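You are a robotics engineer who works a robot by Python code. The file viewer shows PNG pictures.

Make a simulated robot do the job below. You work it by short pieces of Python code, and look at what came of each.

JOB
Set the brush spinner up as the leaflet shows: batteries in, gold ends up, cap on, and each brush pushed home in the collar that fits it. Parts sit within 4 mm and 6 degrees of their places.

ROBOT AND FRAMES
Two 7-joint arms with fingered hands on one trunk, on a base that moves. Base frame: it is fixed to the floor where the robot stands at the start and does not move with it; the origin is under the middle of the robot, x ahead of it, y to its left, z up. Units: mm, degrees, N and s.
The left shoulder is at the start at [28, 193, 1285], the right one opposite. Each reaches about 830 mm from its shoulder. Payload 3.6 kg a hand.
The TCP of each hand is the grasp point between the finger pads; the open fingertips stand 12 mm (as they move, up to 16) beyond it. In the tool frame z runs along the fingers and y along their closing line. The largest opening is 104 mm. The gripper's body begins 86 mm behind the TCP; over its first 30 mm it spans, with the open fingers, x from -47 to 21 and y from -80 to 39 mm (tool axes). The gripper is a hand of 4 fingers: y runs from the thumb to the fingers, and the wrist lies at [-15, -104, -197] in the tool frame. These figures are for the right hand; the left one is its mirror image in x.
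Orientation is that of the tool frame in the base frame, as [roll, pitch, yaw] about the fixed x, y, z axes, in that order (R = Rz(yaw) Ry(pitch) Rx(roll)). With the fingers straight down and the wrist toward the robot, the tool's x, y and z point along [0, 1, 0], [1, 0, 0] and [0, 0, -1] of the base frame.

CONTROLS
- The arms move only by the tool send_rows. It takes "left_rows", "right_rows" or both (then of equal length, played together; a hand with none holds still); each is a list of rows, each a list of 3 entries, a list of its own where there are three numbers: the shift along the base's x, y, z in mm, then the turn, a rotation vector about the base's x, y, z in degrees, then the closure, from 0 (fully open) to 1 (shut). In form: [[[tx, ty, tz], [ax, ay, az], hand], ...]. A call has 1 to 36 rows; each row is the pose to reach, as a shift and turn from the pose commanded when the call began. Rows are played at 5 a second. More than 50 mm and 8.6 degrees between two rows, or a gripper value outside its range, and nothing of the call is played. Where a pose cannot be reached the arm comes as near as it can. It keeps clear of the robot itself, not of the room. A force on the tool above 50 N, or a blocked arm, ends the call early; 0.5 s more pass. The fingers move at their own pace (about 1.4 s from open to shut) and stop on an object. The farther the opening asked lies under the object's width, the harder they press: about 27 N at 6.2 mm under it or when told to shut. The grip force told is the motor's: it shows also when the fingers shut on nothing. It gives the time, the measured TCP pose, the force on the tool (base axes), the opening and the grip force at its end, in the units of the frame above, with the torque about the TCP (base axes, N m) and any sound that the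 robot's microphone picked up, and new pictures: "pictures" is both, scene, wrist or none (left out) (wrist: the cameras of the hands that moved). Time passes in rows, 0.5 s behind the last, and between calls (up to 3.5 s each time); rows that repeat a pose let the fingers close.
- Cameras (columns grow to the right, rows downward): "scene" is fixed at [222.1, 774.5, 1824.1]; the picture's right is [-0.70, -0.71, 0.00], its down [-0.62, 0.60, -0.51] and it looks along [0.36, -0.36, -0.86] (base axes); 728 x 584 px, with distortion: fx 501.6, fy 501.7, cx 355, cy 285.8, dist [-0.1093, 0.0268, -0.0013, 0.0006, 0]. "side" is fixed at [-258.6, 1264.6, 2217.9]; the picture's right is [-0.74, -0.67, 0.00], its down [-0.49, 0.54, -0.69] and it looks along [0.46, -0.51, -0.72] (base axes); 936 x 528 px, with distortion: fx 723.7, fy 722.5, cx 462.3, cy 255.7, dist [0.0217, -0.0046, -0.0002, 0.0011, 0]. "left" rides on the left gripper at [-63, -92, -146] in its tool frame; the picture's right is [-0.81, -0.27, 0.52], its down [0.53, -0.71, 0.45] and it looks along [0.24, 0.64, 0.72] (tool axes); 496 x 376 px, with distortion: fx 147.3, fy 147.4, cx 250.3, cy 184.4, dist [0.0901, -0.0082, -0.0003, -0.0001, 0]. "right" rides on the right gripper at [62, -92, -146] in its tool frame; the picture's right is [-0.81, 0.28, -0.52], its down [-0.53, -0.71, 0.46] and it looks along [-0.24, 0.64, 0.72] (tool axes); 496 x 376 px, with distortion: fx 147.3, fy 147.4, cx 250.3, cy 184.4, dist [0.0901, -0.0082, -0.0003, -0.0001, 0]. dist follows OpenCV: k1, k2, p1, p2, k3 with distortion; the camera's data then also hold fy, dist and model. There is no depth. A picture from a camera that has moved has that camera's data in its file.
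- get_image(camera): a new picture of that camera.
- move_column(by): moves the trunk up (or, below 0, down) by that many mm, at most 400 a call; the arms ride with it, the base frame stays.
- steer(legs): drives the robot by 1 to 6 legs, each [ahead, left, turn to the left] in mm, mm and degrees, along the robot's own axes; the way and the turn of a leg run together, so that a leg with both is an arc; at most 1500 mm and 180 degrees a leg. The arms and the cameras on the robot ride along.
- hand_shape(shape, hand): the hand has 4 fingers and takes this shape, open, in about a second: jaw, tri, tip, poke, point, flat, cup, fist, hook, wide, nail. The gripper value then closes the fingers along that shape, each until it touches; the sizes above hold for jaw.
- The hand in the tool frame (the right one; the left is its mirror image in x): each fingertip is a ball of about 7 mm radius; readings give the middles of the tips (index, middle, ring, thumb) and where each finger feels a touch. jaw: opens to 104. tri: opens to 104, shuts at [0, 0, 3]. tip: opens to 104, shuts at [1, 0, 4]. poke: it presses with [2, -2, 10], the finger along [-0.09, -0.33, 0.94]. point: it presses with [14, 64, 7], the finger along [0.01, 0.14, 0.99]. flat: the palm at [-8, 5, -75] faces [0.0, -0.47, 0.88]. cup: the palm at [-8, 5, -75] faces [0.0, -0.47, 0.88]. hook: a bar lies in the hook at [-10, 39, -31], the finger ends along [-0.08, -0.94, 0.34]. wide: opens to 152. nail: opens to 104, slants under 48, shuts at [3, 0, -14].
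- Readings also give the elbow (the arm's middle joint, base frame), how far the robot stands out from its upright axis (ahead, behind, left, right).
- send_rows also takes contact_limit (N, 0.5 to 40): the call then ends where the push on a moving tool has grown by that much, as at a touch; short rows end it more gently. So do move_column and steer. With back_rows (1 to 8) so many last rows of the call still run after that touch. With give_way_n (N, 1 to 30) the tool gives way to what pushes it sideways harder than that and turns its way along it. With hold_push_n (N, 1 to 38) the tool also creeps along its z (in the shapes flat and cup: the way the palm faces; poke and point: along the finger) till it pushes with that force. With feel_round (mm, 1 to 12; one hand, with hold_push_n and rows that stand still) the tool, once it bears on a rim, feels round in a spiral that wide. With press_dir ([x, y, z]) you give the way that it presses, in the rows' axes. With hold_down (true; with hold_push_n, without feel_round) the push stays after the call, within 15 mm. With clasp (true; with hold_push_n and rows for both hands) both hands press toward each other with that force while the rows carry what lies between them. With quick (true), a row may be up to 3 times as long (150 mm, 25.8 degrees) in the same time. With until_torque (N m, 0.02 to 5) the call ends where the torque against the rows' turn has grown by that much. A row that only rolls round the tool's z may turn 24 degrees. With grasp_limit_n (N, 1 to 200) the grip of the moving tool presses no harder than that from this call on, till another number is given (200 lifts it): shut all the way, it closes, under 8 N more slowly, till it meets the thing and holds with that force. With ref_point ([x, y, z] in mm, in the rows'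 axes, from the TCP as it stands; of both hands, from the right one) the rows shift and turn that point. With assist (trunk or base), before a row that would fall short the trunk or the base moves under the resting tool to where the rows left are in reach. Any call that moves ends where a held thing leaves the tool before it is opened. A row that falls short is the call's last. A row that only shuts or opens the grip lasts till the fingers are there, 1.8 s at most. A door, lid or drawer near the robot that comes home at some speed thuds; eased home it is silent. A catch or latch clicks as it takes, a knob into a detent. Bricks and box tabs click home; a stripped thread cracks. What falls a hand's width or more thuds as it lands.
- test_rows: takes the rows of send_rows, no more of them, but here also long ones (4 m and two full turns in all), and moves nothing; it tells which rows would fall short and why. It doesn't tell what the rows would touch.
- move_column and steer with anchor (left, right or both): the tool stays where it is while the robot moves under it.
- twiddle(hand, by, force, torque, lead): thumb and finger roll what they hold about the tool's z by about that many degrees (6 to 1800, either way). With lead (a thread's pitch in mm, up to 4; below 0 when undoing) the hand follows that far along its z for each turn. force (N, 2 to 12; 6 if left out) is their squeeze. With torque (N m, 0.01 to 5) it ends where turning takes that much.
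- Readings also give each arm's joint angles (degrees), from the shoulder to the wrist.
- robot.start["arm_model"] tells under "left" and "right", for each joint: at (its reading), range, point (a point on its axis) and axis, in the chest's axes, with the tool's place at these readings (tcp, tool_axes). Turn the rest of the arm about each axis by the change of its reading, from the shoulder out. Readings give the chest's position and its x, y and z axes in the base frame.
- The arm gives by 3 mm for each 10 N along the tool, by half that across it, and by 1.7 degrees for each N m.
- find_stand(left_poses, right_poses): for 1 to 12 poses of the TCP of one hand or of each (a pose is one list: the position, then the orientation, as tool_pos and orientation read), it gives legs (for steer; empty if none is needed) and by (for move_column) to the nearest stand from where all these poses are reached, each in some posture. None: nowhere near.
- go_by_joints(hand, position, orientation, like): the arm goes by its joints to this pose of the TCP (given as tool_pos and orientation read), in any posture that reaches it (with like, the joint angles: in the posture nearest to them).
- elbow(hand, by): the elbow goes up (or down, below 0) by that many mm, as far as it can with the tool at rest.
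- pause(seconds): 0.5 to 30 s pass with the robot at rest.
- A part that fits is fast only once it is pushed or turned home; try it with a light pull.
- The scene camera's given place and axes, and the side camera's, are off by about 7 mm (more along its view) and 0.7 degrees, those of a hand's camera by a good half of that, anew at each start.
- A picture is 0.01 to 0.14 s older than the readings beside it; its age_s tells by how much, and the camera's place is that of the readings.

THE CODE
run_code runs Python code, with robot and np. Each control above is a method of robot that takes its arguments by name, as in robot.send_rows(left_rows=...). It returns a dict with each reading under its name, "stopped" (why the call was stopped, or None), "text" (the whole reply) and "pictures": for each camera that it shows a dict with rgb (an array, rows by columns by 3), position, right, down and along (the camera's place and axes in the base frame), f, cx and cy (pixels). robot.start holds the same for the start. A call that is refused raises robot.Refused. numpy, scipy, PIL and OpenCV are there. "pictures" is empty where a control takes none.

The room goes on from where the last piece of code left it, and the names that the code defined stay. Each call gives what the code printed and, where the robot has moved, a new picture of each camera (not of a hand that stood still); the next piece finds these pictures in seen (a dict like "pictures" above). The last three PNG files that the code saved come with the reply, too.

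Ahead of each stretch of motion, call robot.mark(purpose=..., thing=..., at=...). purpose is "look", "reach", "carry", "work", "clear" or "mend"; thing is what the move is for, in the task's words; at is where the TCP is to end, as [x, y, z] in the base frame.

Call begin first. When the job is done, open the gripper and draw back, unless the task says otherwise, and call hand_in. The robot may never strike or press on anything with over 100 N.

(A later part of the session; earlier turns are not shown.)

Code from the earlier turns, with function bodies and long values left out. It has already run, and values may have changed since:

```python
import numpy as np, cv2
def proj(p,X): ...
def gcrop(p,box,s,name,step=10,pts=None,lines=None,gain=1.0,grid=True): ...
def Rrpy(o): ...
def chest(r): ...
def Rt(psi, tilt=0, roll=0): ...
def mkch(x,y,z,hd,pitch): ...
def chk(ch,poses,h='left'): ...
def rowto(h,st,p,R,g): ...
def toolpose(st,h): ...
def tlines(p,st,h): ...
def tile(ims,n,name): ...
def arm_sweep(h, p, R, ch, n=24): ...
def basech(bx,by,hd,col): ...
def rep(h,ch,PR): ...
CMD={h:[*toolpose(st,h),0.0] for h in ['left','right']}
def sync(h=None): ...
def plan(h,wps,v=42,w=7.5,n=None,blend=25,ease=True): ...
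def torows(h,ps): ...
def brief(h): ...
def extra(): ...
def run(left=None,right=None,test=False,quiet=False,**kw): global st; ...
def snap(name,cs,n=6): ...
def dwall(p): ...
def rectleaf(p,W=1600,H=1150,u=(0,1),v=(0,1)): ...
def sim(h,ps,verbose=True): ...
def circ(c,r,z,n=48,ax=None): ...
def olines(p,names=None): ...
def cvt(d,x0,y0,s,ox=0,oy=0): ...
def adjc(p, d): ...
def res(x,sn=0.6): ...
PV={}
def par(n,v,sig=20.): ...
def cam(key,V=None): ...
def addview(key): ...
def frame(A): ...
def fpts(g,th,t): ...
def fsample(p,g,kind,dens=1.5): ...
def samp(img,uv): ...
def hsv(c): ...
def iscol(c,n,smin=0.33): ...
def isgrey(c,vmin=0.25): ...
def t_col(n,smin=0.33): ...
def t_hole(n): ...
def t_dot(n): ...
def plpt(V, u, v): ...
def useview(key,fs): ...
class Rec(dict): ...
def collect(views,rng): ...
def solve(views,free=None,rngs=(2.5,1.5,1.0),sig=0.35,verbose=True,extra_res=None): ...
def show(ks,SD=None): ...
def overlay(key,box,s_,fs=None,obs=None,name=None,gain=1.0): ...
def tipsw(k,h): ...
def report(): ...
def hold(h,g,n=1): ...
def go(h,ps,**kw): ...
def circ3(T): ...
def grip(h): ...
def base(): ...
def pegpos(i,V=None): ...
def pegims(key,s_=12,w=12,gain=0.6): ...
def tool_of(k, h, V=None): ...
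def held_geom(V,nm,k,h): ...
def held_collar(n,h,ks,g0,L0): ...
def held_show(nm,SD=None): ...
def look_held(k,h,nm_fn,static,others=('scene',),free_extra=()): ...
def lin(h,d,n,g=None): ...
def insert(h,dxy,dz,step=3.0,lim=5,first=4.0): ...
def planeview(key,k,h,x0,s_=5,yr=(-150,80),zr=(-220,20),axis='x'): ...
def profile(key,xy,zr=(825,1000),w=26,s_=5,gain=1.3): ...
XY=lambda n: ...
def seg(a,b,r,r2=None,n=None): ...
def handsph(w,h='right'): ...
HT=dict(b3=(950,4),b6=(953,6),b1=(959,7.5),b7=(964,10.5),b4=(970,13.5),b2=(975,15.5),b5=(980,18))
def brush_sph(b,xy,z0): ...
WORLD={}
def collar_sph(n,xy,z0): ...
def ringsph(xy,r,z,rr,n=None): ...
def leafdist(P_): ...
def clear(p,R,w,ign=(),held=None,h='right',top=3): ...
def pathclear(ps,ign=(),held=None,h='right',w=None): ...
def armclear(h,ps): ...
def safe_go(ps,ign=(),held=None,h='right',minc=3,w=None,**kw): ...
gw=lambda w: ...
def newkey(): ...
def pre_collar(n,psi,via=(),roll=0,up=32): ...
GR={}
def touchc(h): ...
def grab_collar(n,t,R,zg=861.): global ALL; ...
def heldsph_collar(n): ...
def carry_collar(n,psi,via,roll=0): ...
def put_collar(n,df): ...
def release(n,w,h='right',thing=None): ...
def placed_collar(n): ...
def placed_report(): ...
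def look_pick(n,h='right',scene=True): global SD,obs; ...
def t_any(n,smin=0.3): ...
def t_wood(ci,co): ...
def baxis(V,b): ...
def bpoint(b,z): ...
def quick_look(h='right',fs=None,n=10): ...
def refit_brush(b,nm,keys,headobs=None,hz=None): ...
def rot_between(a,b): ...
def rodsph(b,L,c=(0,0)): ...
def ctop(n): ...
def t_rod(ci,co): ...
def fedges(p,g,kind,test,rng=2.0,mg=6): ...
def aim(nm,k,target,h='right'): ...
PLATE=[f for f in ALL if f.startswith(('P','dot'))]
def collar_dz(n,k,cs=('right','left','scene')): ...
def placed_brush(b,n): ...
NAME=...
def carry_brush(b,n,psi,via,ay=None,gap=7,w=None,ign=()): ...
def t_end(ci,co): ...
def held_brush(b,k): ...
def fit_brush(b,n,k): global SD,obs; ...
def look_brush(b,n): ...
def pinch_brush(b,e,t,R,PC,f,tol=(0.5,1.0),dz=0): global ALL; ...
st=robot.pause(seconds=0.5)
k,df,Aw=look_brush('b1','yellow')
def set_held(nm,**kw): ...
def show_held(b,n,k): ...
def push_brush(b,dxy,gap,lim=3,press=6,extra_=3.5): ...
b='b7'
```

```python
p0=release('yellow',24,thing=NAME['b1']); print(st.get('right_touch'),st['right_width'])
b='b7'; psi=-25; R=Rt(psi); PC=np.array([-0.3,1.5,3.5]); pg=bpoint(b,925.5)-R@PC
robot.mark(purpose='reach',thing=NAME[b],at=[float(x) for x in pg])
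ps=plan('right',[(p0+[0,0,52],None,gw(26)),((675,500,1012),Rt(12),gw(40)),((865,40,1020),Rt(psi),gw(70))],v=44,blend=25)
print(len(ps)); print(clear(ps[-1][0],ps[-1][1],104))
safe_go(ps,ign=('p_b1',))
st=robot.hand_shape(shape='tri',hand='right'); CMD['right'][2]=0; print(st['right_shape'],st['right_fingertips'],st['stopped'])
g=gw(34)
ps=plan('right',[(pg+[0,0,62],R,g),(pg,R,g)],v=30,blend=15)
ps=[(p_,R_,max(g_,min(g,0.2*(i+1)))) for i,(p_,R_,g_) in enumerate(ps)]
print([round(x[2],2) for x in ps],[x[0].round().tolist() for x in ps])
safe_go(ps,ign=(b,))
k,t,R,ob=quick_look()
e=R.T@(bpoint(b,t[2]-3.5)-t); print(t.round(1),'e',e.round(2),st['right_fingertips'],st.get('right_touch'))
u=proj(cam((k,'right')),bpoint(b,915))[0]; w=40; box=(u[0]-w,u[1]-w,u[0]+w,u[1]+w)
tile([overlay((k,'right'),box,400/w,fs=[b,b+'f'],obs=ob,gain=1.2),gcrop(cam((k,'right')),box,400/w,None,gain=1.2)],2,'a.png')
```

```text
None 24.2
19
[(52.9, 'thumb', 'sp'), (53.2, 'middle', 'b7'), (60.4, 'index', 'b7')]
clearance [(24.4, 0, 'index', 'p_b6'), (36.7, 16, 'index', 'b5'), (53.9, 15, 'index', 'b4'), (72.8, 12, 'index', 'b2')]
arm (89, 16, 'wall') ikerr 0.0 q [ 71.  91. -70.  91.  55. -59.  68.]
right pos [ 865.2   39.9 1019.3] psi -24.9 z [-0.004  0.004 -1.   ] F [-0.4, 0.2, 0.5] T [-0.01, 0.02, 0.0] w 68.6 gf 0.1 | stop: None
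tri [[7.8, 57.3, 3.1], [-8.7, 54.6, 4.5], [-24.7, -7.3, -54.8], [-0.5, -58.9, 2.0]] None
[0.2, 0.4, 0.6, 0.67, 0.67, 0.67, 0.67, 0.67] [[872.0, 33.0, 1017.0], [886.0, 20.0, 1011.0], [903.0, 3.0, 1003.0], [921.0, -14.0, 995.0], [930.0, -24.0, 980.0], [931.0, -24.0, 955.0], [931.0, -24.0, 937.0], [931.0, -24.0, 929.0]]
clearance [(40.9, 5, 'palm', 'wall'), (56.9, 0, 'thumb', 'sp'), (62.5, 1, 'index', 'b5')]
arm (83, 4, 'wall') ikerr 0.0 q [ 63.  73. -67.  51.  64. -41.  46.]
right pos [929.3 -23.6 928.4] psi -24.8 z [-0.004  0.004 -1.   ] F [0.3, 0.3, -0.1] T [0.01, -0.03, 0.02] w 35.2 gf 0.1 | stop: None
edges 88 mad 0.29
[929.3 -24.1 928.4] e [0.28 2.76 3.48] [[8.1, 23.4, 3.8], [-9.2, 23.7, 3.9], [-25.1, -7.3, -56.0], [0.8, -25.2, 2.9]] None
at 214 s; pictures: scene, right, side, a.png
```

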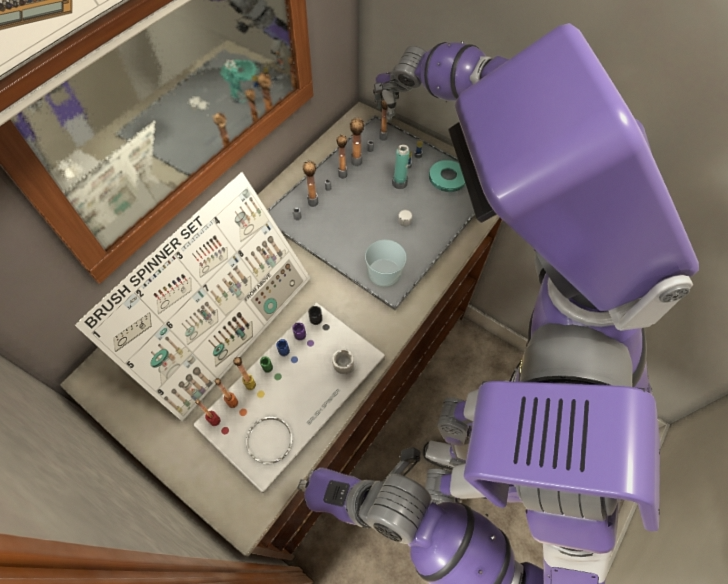

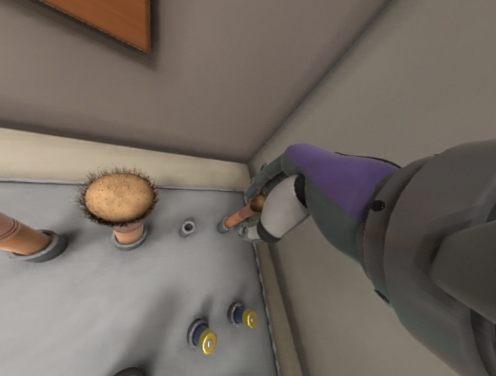

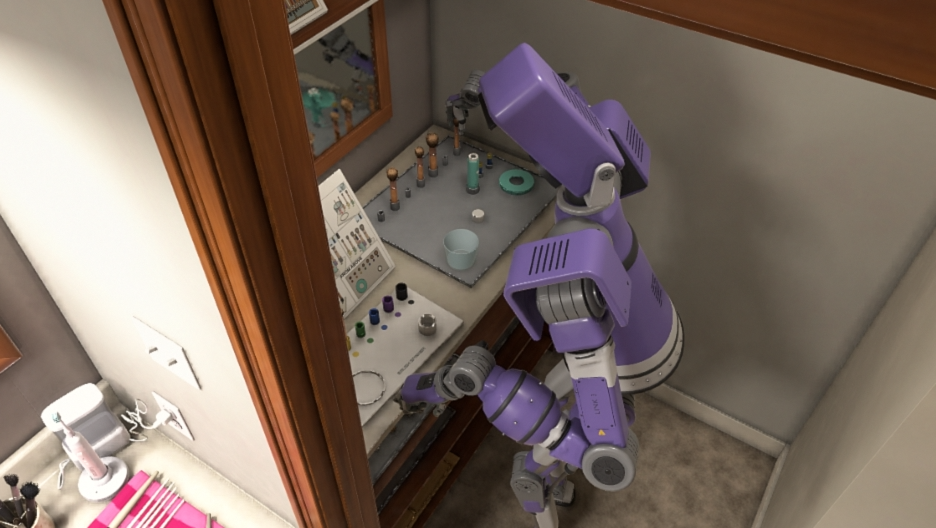

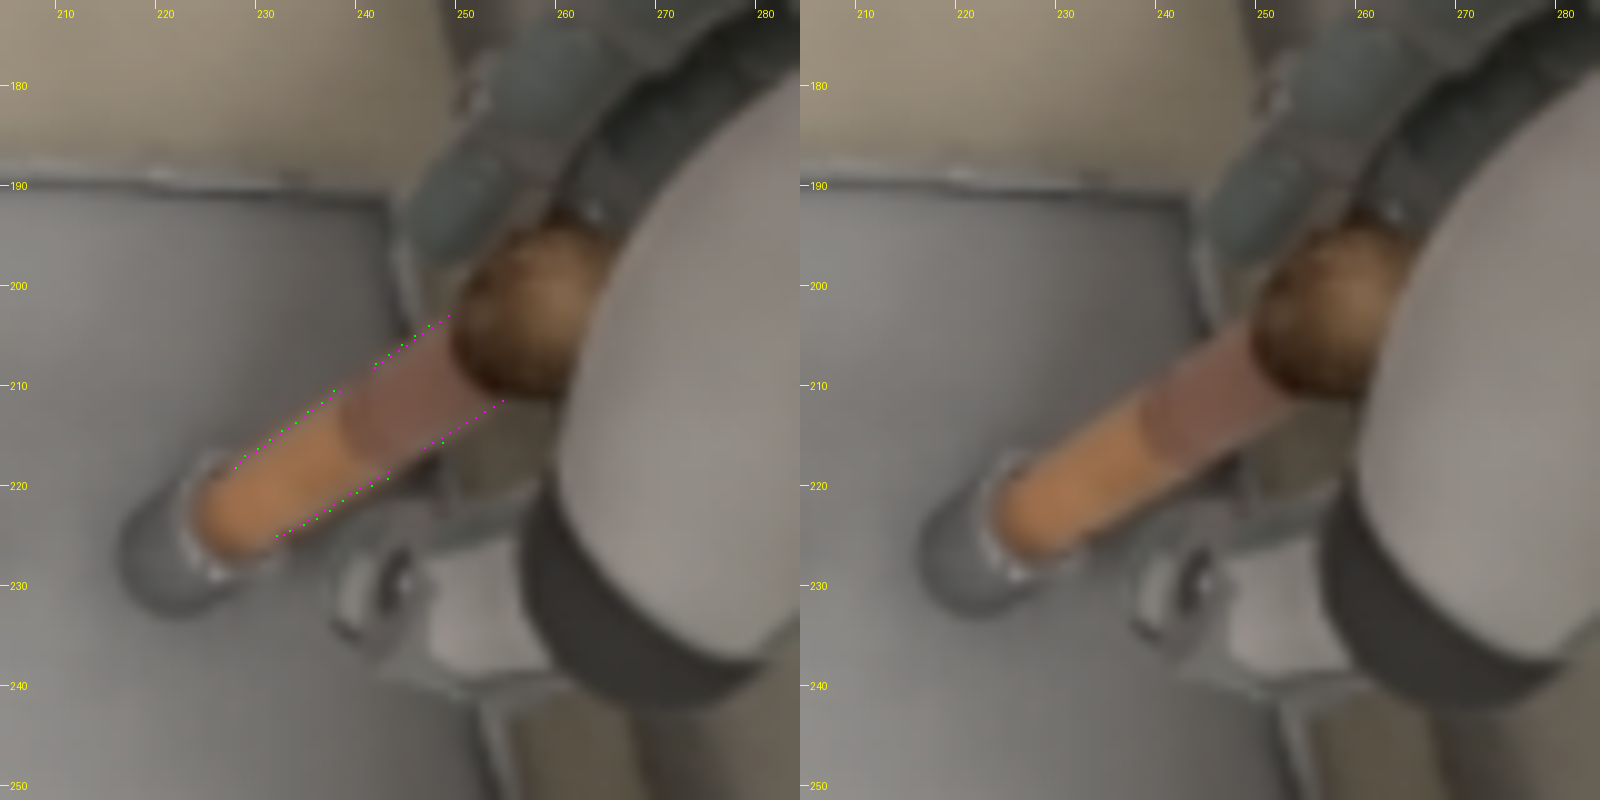

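```python
pinch_brush(b,e,t,R,PC,9,tol=(0.8,1.5))
print(GR[b])
```

```text
right pos [929.9 -24.5 928.9] psi -24.8 z [-0.005  0.002 -1.   ] F [0.2, -0.8, 0.5] T [-0.05, -0.02, -0.02] w 6.3 gf 9.3 | stop: None
   {'left_mean force': [0.09, 0.05, 0.04]}
[[8.8, 8.1, 4.0], [-9.1, 7.2, 2.3], [-25.0, -7.1, -61.2], [0.6, -11.3, 3.1]] [[4.4, 5.0, 4.1], [-4.8, 4.6, 7.6], None, [0.7, -6.0, 2.3]]
tips [[8.8, 8.1, 4.0], [-9.1, 7.2, 2.3], [-25.0, -7.1, -61.2], [0.6, -11.3, 3.1]] -> (array([0.2, 0.3]), np.float64(11.6)) touch [[4.4, 5.0, 4.1], [-4.8, 4.6, 7.6], None, [0.7, -6.0, 2.3]] -> (array([-0. ,  0.4]), np.float64(6.4))
{'c': array([0.1 , 0.35]), 'L': np.float64(91.94493563274281), 'A': array([ 0.0026997 , -0.00674417, -0.99997361])}
at 216 s; pictures: scene, right, side
```

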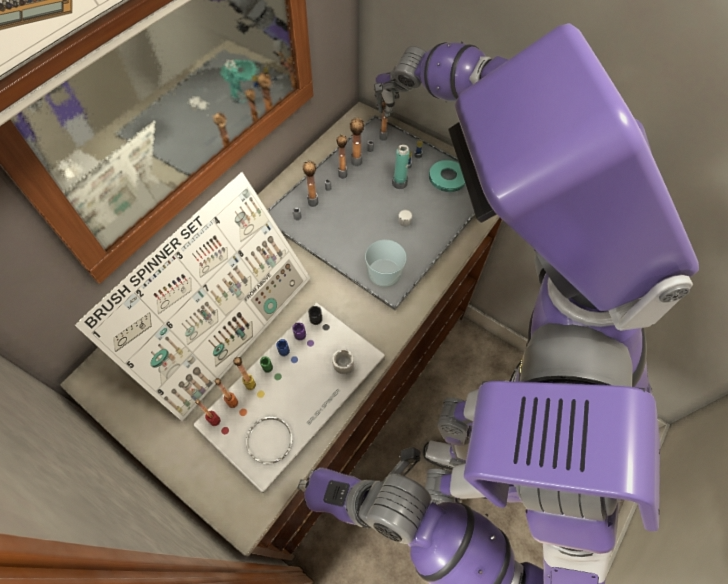

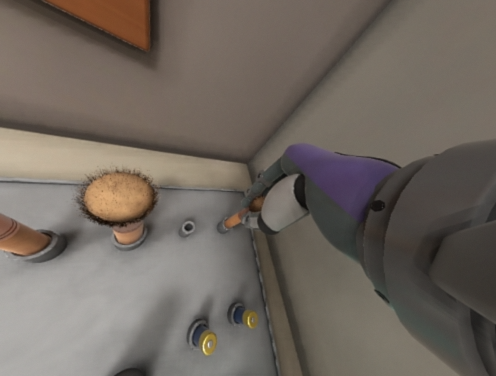

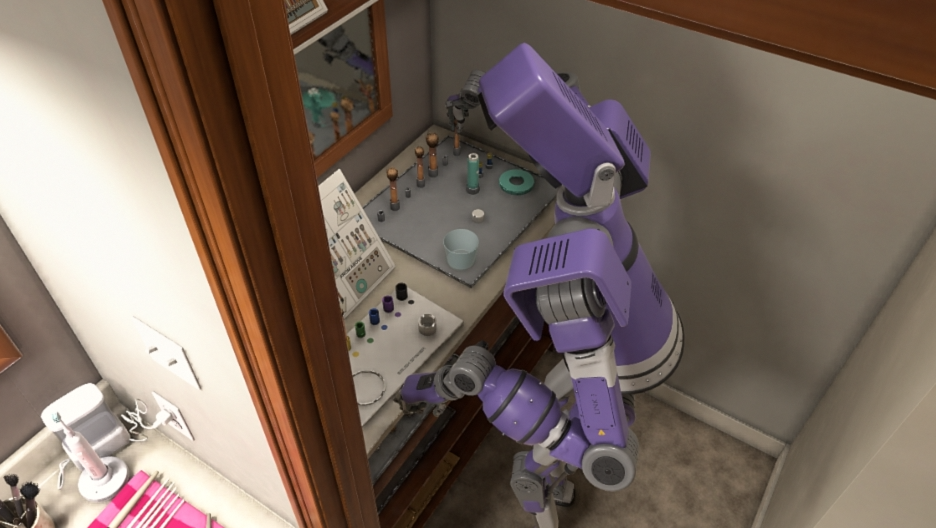

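```python
k,df,Aw=carry_brush('b7','green',22,via=[((858,15,1012),-22),((835,170,1012),-8),((665,500,1008),16)],ay=1.5,gap=9)
```

```text
clearance [(10.4, 24, 'held', 'green'), (35.8, 22, 'held', 'blue'), (40.0, 20, 'held', 'purple'), (40.9, 0, 'palm', 'wall')]
arm (83, 4, 'wall') ikerr 0.0 q [ 78.  16. -80.  99.  27. -92.  85.]
right pos [626.9 638.3 975.2] psi 22.3 z [ 0.018  0.011 -1.   ] F [0.1, 0.1, -0.5] T [-0.02, 0.01, 0.02] w 3.8 gf 9.0 | stop: None
[[8.9, 6.9, 3.6], [-8.9, 6.7, 2.9], [-24.8, -3.4, -65.6], [0.6, -11.3, 3.1]] [[5.2, 5.6, 3.4], [-4.6, 3.8, 3.7], None, [-0.4, -5.8, 3.0]]
edges 135 mad 0.24
{('right', ''): 25, ('right', 'e'): 18, ('left', ''): 48, ('left', 'f'): 12, ('scene', ''): 17, ('scene', 'e'): 15} dr 0.51
Hb7.gx=0.43(0.30)  Hb7.gy=-0.18(0.62)  Hb7.L=92.13(0.95)  Hb7.ax=0.26(0.32)  Hb7.ay=1.61(0.52)
bottom in tool [ 0.01 -2.76 95.4 ]
end [626.36 637.11 879.48] axis [0.007 0.003 1.   ] diff [ 1.95  1.75 -8.25]
at 221 s; pictures: scene, right, side, a.png
```

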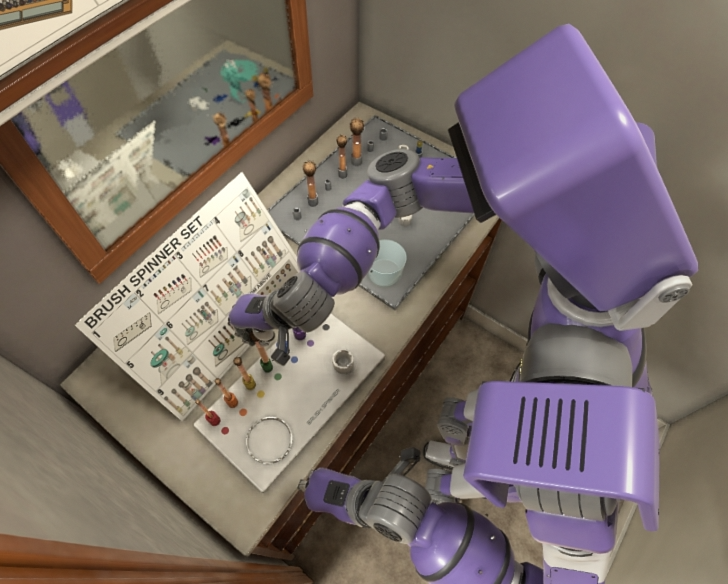

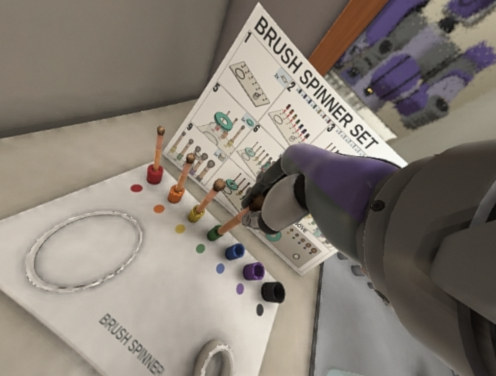

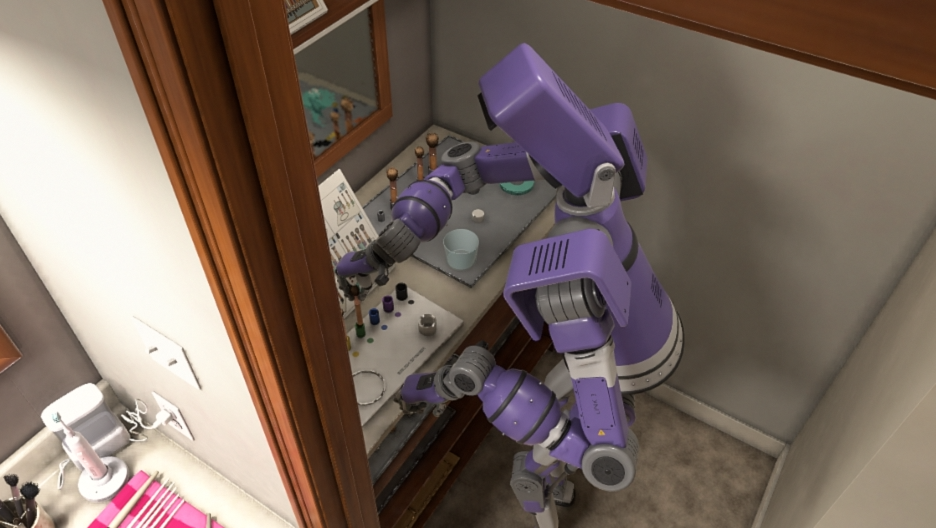

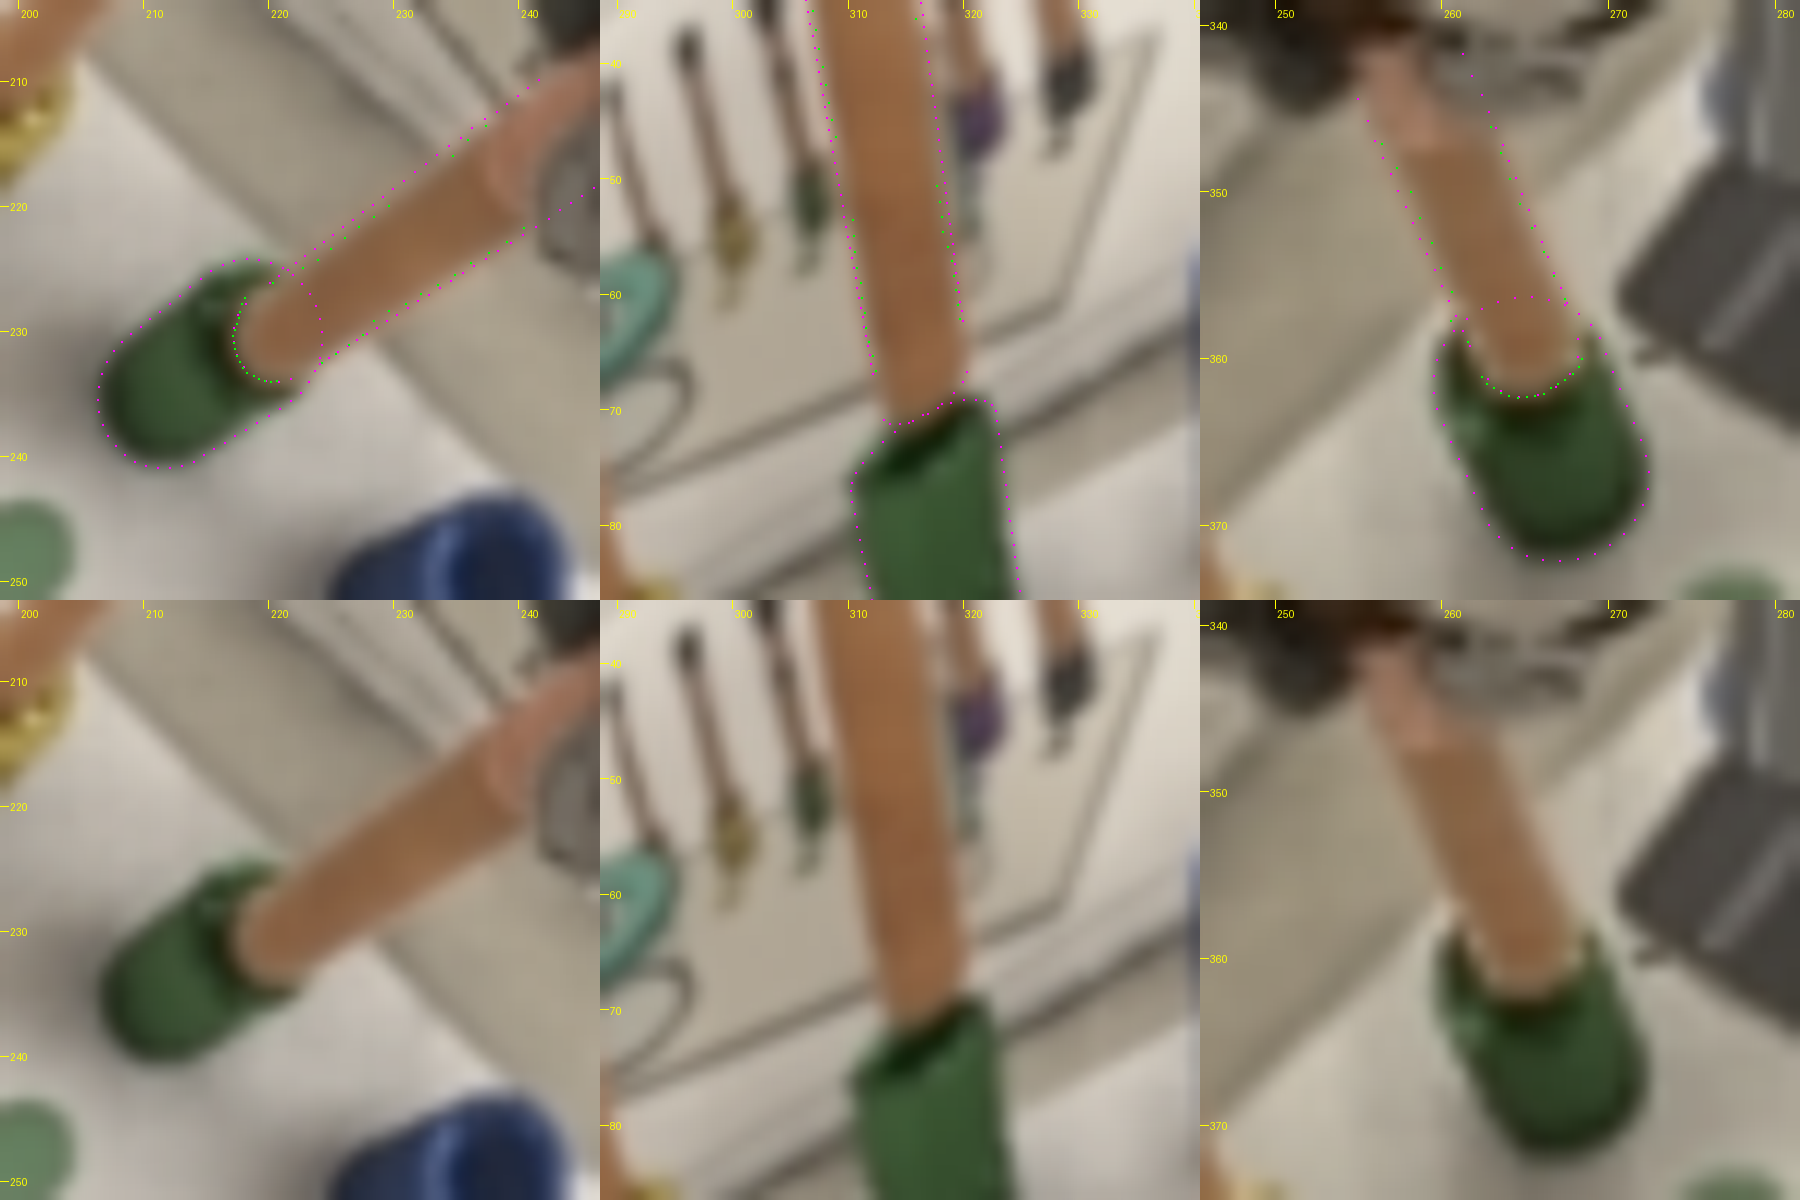

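```python
def line_up(b,n,k,gap=3.0):
    p1,R1=aim('H'+b,k,ctop(n)+[0,0,gap])
    go('right',[(p1,R1,1.0)])
    k=newkey(); snap(k,['right','left','scene'],n=12); useview((k,'right'),PLATE); addview((k,'left'))
    solve({(k,'right'):PLATE,(k,'left'):PLATE},free=lambda x:x.startswith(k+'.'),rngs=(2,1),verbose=False)
    held_brush(b,k)
    return k,show_held(b,n,k)
k,df=line_up('b7','green',k)
if np.hypot(*df[:2])<1.6 and df[2]<-1.5:
    hd=push_brush('b7',df[:2]*0.7,-df[2],lim=4)
```

```text
right pos [629.7 639.8 969. ] psi 22.3 z [ 0.022  0.02  -1.   ] F [0.3, 0.1, 0.2] T [0.0, 0.03, -0.01] w 3.8 gf 9.1 | stop: None
end [628.81 639.76 874.01] axis [-0.001 -0.002  1.   ] diff [-0.5  -0.9  -2.78]
right pos [628.5 639.7 948.1] psi 22.3 z [ 0.023  0.019 -1.   ] F [0.1, 0.0, 1.3] T [0.02, -0.01, -0.01] w 6.3 gf 9.5 | stop: stopped in row 11 (right hand): the force on the tool changed by as much as was asked; the commanded pose now lies on the row's line, as far along as the tool got
   {'heard': 'snap', 'stopped in row 11 (right hand)': "the force on the tool changed by as much as was asked; the commanded pose now lies on the row's line, as far along as the tool got"}
went down 20.9
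heard snap depth 18.1
right pos [629.6 639.6 946.5] psi 22.2 z [ 0.027  0.021 -0.999] F [0.9, -0.4, 6.0] T [-0.02, -0.02, 0.02] w 6.3 gf 8.7 | stop: None
   {'left_mean force': [-0.13, 0.01, -0.19]}
heard None depth 19.7 [[8.9, 6.9, 3.6], [-8.9, 6.7, 2.9], [-24.8, -3.4, -65.6], [-0.1, -12.2, 2.4]] [[5.0, 3.7, 4.4], [-5.4, 3.9, 4.6], None, [0.0, -6.9, 2.1]]
at 226 s; pictures: scene, right, side, a.png
```

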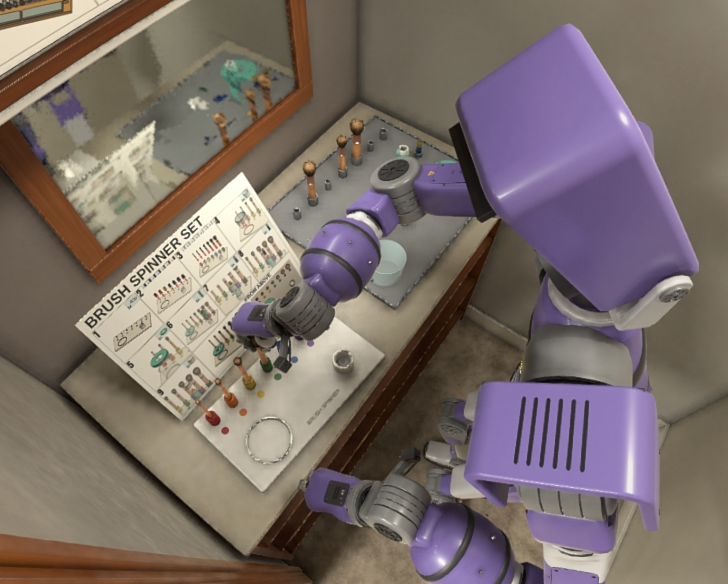

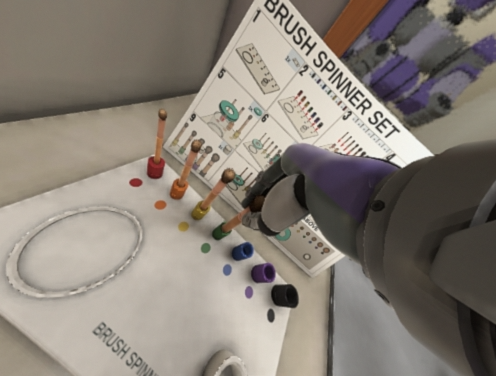

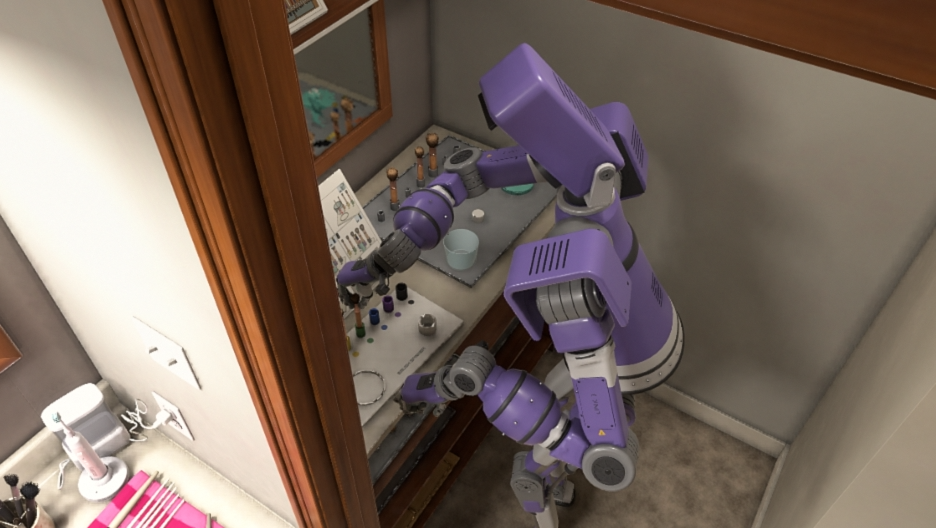

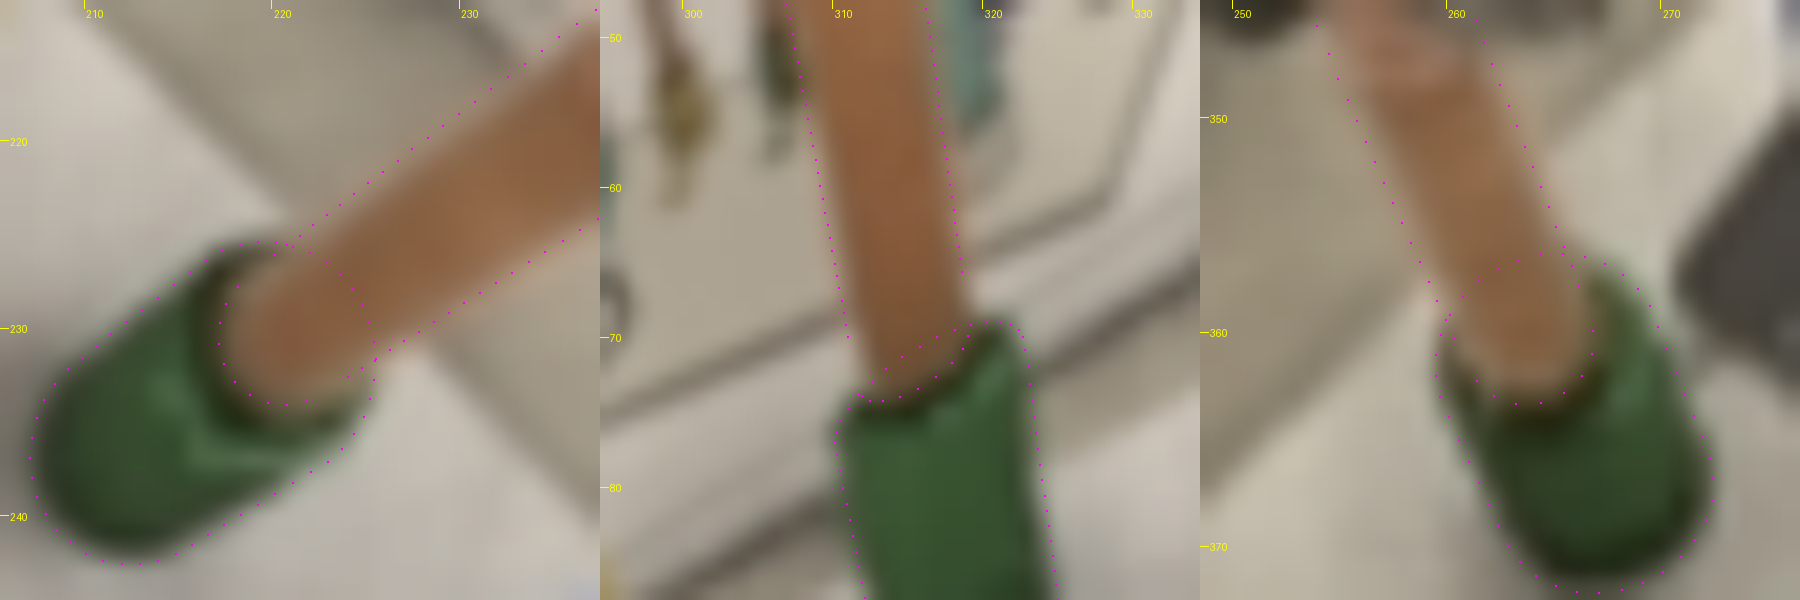

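```python
p0=release('green',36,thing=NAME['b7']); print(st.get('right_touch'),st['right_width'],st['right_fingertips'])
placed_brush('b7','green')
for b in ('b4','b2','b5'):
 for psi in (-10,10,25):
  for z,roll in ((925,0),(932,0),(932,5)):
    R=Rt(psi,0,roll); p=bpoint(b,z-3.5)-R@np.array([0,0,3.5])
    print(b,psi,z,roll,clear(p,R,44,ign=(b,),top=2), clear(p,R,2*PV[b+'.r']+1,ign=[x for x in WORLD if x!=b],top=4), clear(p+[0,0,0],R,44,ign=[x for x in WORLD if x!=b],top=1))
```

```text
None 36.6 [[8.6, 24.5, 3.4], [-8.8, 24.6, 4.3], [-25.0, -6.9, -56.0], [0.3, -25.5, 3.4]]
b4 -10 925 0 [(3.1, 'ring', 'b5'), (25.0, 'palm', 'b5')] [(-0.0, 'thumb', 'b4'), (3.3, 'index', 'b4'), (3.4, 'middle', 'b4'), (5.6, 'ring', 'b4')] [(5.6, 'ring', 'b4')]
b4 -10 932 0 [(4.1, 'ring', 'b5'), (30.5, 'middle', 'b5')] [(-0.1, 'thumb', 'b4'), (3.4, 'index', 'b4'), (3.5, 'middle', 'b4'), (8.3, 'ring', 'b4')] [(8.3, 'ring', 'b4')]
b4 -10 932 5 [(0.3, 'ring', 'b5'), (25.5, 'palm', 'b5')] [(-0.1, 'thumb', 'b4'), (3.4, 'index', 'b4'), (3.4, 'middle', 'b4'), (10.5, 'ring', 'b4')] [(10.5, 'ring', 'b4')]
b4 10 925 0 [(7.5, 'ring', 'b5'), (30.7, 'palm', 'b5')] [(-0.0, 'thumb', 'b4'), (3.2, 'index', 'b4'), (3.4, 'middle', 'b4'), (5.8, 'ring', 'b4')] [(5.8, 'ring', 'b4')]
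b4 10 932 0 [(8.6, 'ring', 'b5'), (36.4, 'palm', 'b5')] [(-0.0, 'thumb', 'b4'), (3.3, 'index', 'b4'), (3.5, 'middle', 'b4'), (8.5, 'ring', 'b4')] [(8.5, 'ring', 'b4')]
b4 10 932 5 [(4.6, 'ring', 'b5'), (30.9, 'palm', 'b5')] [(-0.0, 'thumb', 'b4'), (3.2, 'index', 'b4'), (3.5, 'middle', 'b4'), (10.7, 'ring', 'b4')] [(10.7, 'ring', 'b4')]
b4 25 925 0 [(9.7, 'ring', 'b5'), (30.9, 'thumb', 'b5')] [(0.1, 'thumb', 'b4'), (3.1, 'index', 'b4'), (3.4, 'middle', 'b4'), (5.9, 'ring', 'b4')] [(5.9, 'ring', 'b4')]
b4 25 932 0 [(10.7, 'ring', 'b5'), (33.0, 'thumb', 'b5')] [(0.1, 'thumb', 'b4'), (3.1, 'index', 'b4'), (3.5, 'middle', 'b4'), (8.6, 'ring', 'b4')] [(8.6, 'ring', 'b4')]
b4 25 932 5 [(7.2, 'ring', 'b5'), (28.8, 'thumb', 'b5')] [(0.1, 'thumb', 'b4'), (3.1, 'index', 'b4'), (3.5, 'middle', 'b4'), (10.8, 'ring', 'b4')] [(10.8, 'ring', 'b4')]
b2 -10 925 0 [(49.5, 'middle', 'hold_b2'), (49.6, 'index', 'hold_b2')] [(0.5, 'thumb', 'b2'), (2.3, 'middle', 'b2'), (2.4, 'ring', 'b2'), (2.8, 'index', 'b2')] [(2.4, 'ring', 'b2')]
b2 -10 932 0 [(55.9, 'middle', 'hold_b2'), (56.0, 'index', 'hold_b2')] [(0.5, 'thumb', 'b2'), (2.3, 'middle', 'b2'), (2.8, 'index', 'b2'), (4.4, 'ring', 'b2')] [(4.4, 'ring', 'b2')]
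b2 -10 932 5 [(55.1, 'middle', 'hold_b2'), (56.4, 'thumb', 'hold_b2')] [(0.5, 'thumb', 'b2'), (2.3, 'middle', 'b2'), (2.8, 'index', 'b2'), (7.0, 'ring', 'b2')] [(7.0, 'ring', 'b2')]
b2 10 925 0 [(49.6, 'middle', 'hold_b2'), (49.7, 'index', 'hold_b2')] [(0.3, 'thumb', 'b2'), (2.4, 'ring', 'b2'), (2.4, 'middle', 'b2'), (2.9, 'index', 'b2')] [(2.4, 'ring', 'b2')]
b2 10 932 0 [(55.9, 'middle', 'hold_b2'), (56.1, 'index', 'hold_b2')] [(0.3, 'thumb', 'b2'), (2.5, 'middle', 'b2'), (3.0, 'index', 'b2'), (4.4, 'ring', 'b2')] [(4.4, 'ring', 'b2')]
b2 10 932 5 [(55.2, 'middle', 'hold_b2'), (56.3, 'thumb', 'hold_b2')] [(0.3, 'thumb', 'b2'), (2.4, 'middle', 'b2'), (2.9, 'index', 'b2'), (6.9, 'ring', 'b2')] [(6.9, 'ring', 'b2')]
b2 25 925 0 [(49.6, 'middle', 'hold_b2'), (49.8, 'index', 'hold_b2')] [(0.2, 'thumb', 'b2'), (2.4, 'ring', 'b2'), (2.6, 'middle', 'b2'), (3.0, 'index', 'b2')] [(2.4, 'ring', 'b2')]
b2 25 932 0 [(56.0, 'middle', 'hold_b2'), (56.1, 'index', 'hold_b2')] [(0.2, 'thumb', 'b2'), (2.6, 'middle', 'b2'), (3.1, 'index', 'b2'), (4.5, 'ring', 'b2')] [(4.5, 'ring', 'b2')]
b2 25 932 5 [(55.3, 'middle', 'hold_b2'), (56.3, 'thumb', 'hold_b2')] [(0.2, 'thumb', 'b2'), (2.6, 'middle', 'b2'), (3.1, 'index', 'b2'), (7.0, 'ring', 'b2')] [(7.0, 'ring', 'b2')]
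b5 -10 925 0 [(36.2, 'thumb', 'b4'), (48.6, 'index', 'hold_b5')] [(0.3, 'ring', 'b5'), (0.3, 'thumb', 'b5'), (3.0, 'index', 'b5'), (3.2, 'middle', 'b5')] [(0.3, 'ring', 'b5')]
b5 -10 932 0 [(37.6, 'thumb', 'b4'), (52.4, 'index', 'b4')] [(0.3, 'thumb', 'b5'), (1.8, 'ring', 'b5'), (3.1, 'index', 'b5'), (3.3, 'middle', 'b5')] [(1.8, 'ring', 'b5')]
b5 -10 932 5 [(39.9, 'thumb', 'b4'), (52.2, 'index', 'b4')] [(0.3, 'thumb', 'b5'), (3.1, 'index', 'b5'), (3.3, 'middle', 'b5'), (4.6, 'ring', 'b5')] [(4.6, 'ring', 'b5')]
b5 10 925 0 [(42.3, 'index', 'b4'), (47.0, 'thumb', 'b4')] [(0.4, 'ring', 'b5'), (0.4, 'thumb', 'b5'), (2.9, 'index', 'b5'), (3.2, 'middle', 'b5')] [(0.4, 'ring', 'b5')]
b5 10 932 0 [(42.3, 'index', 'b4'), (49.4, 'thumb', 'b4')] [(0.5, 'thumb', 'b5'), (1.9, 'ring', 'b5'), (3.0, 'index', 'b5'), (3.3, 'middle', 'b5')] [(1.9, 'ring', 'b5')]
b5 10 932 5 [(42.3, 'index', 'b4'), (51.3, 'thumb', 'b4')] [(0.5, 'thumb', 'b5'), (2.9, 'index', 'b5'), (3.2, 'middle', 'b5'), (4.7, 'ring', 'b5')] [(4.7, 'ring', 'b5')]
b5 25 925 0 [(32.3, 'index', 'b4'), (48.5, 'index', 'hold_b5')] [(0.5, 'ring', 'b5'), (0.5, 'thumb', 'b5'), (2.8, 'index', 'b5'), (3.1, 'middle', 'b5')] [(0.5, 'ring', 'b5')]
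b5 25 932 0 [(32.5, 'index', 'b4'), (50.6, 'middle', 'b4')] [(0.6, 'thumb', 'b5'), (1.9, 'ring', 'b5'), (2.8, 'index', 'b5'), (3.2, 'middle', 'b5')] [(1.9, 'ring', 'b5')]
b5 25 932 5 [(34.2, 'index', 'b4'), (51.5, 'middle', 'b4')] [(0.6, 'thumb', 'b5'), (2.8, 'index', 'b5'), (3.1, 'middle', 'b5'), (4.8, 'ring', 'b5')] [(4.8, 'ring', 'b5')]
at 228 s; pictures: scene, right, side
```

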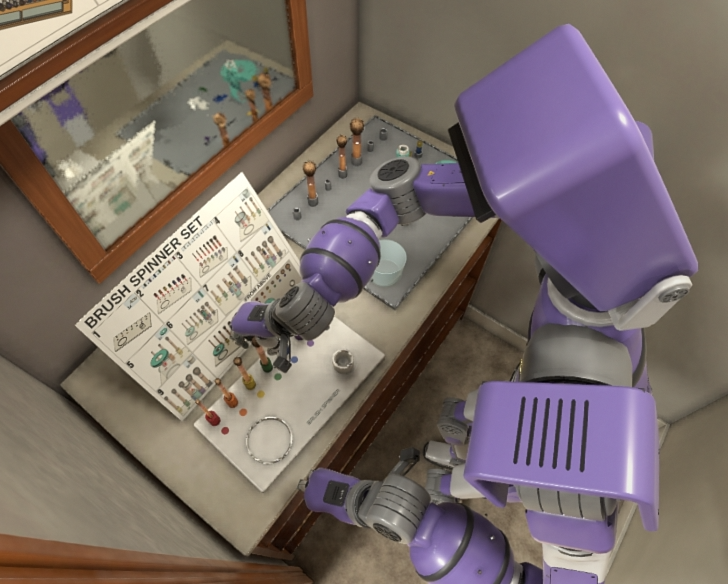

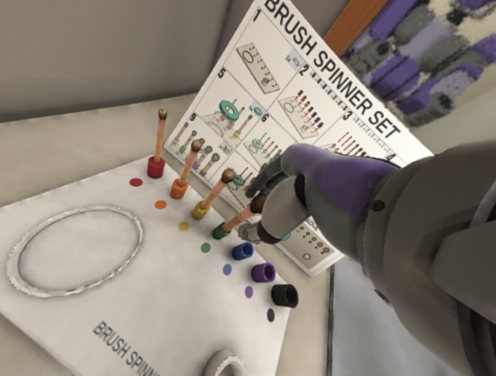

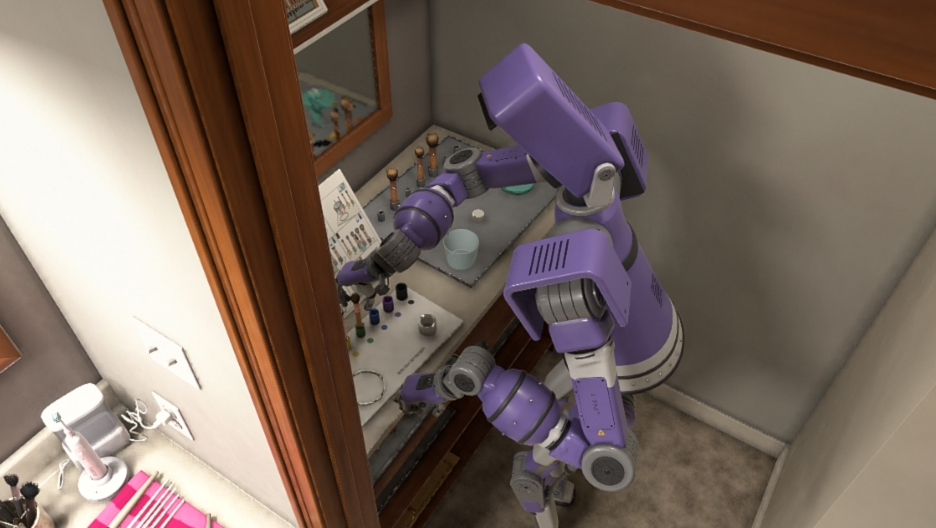

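```python
def reach_brush(b,psi,roll,z,w,via,p0,prev,wrel):
    global k,t,R,ob,e,PC
    R=Rt(psi,0,roll); PC=np.array([-0.3,1.0,3.5]); pg=bpoint(b,z-3.5)-R@PC
    robot.mark(purpose='reach',thing=NAME[b],at=[float(x) for x in pg])
    g=gw(w); up=HT[b][0]+26-z
    ps=plan('right',[(p0+[0,0,HT[prev][0]+18+22-p0[2]+8],None,gw(wrel))]+[(p_,Rt(a_,0,roll*.6),g) for p_,a_ in via]+[(pg+[0,0,up+8],R,g),(pg,R,g)],v=42,blend=20)
    print(len(ps),'own',pathclear(ps[:4],[x for x in WORLD if x!='p_'+prev]),'target',pathclear(ps[-8:],[x for x in WORLD if x!=b]))
    safe_go(ps,ign=(b,'p_'+prev))
    k,t,R,ob=quick_look()
    e=R.T@(bpoint(b,t[2]-3.5)-t); print(t.round(1),'e',e.round(2),st['right_fingertips'],st.get('right_touch'))
    u=proj(cam((k,'right')),bpoint(b,915))[0]; w=40; box=(u[0]-w,u[1]-w,u[0]+w,u[1]+w)
    tile([overlay((k,'right'),box,400/w,fs=[b,b+'f'],obs=ob,gain=1.2),gcrop(cam((k,'right')),box,400/w,None,gain=1.2)],2,'a.png')
reach_brush('b4',18,0,931,42,[((675,500,1012),18),((845,185,1008),18)],p0,'b7',38)
```

```text
clearance [(6.8, 1, 'thumb', 'p_b7')]
clearance [(7.8, 7, 'ring', 'b4'), (46.2, 0, 'index', 'leaflet')]
20 own 6.8 target 7.8
clearance [(9.1, 19, 'ring', 'b5'), (26.5, 1, 'index', 'p_b1'), (47.8, 13, 'index', 'b2'), (64.4, 9, 'index', 'leaflet')]
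arm (101, 14, 'wall') ikerr 0.0 q [ 67.  74. -71.  72.  77. -35.  14.]
right pos [907.2 151.3 928.3] psi 18.1 z [-0.001 -0.004 -1.   ] F [-0.1, 0.1, -0.2] T [-0.03, -0.01, -0.02] w 40.6 gf 0.3 | stop: None
edges 71 mad 0.13
[907.  152.7 926.9] e [-0.51  2.13  3.5 ] [[8.7, 27.9, 4.1], [-9.2, 28.7, 4.5], [-24.5, -7.1, -55.0], [0.4, -28.9, 3.0]] None
at 232 s; pictures: scene, right, side, a.png
```

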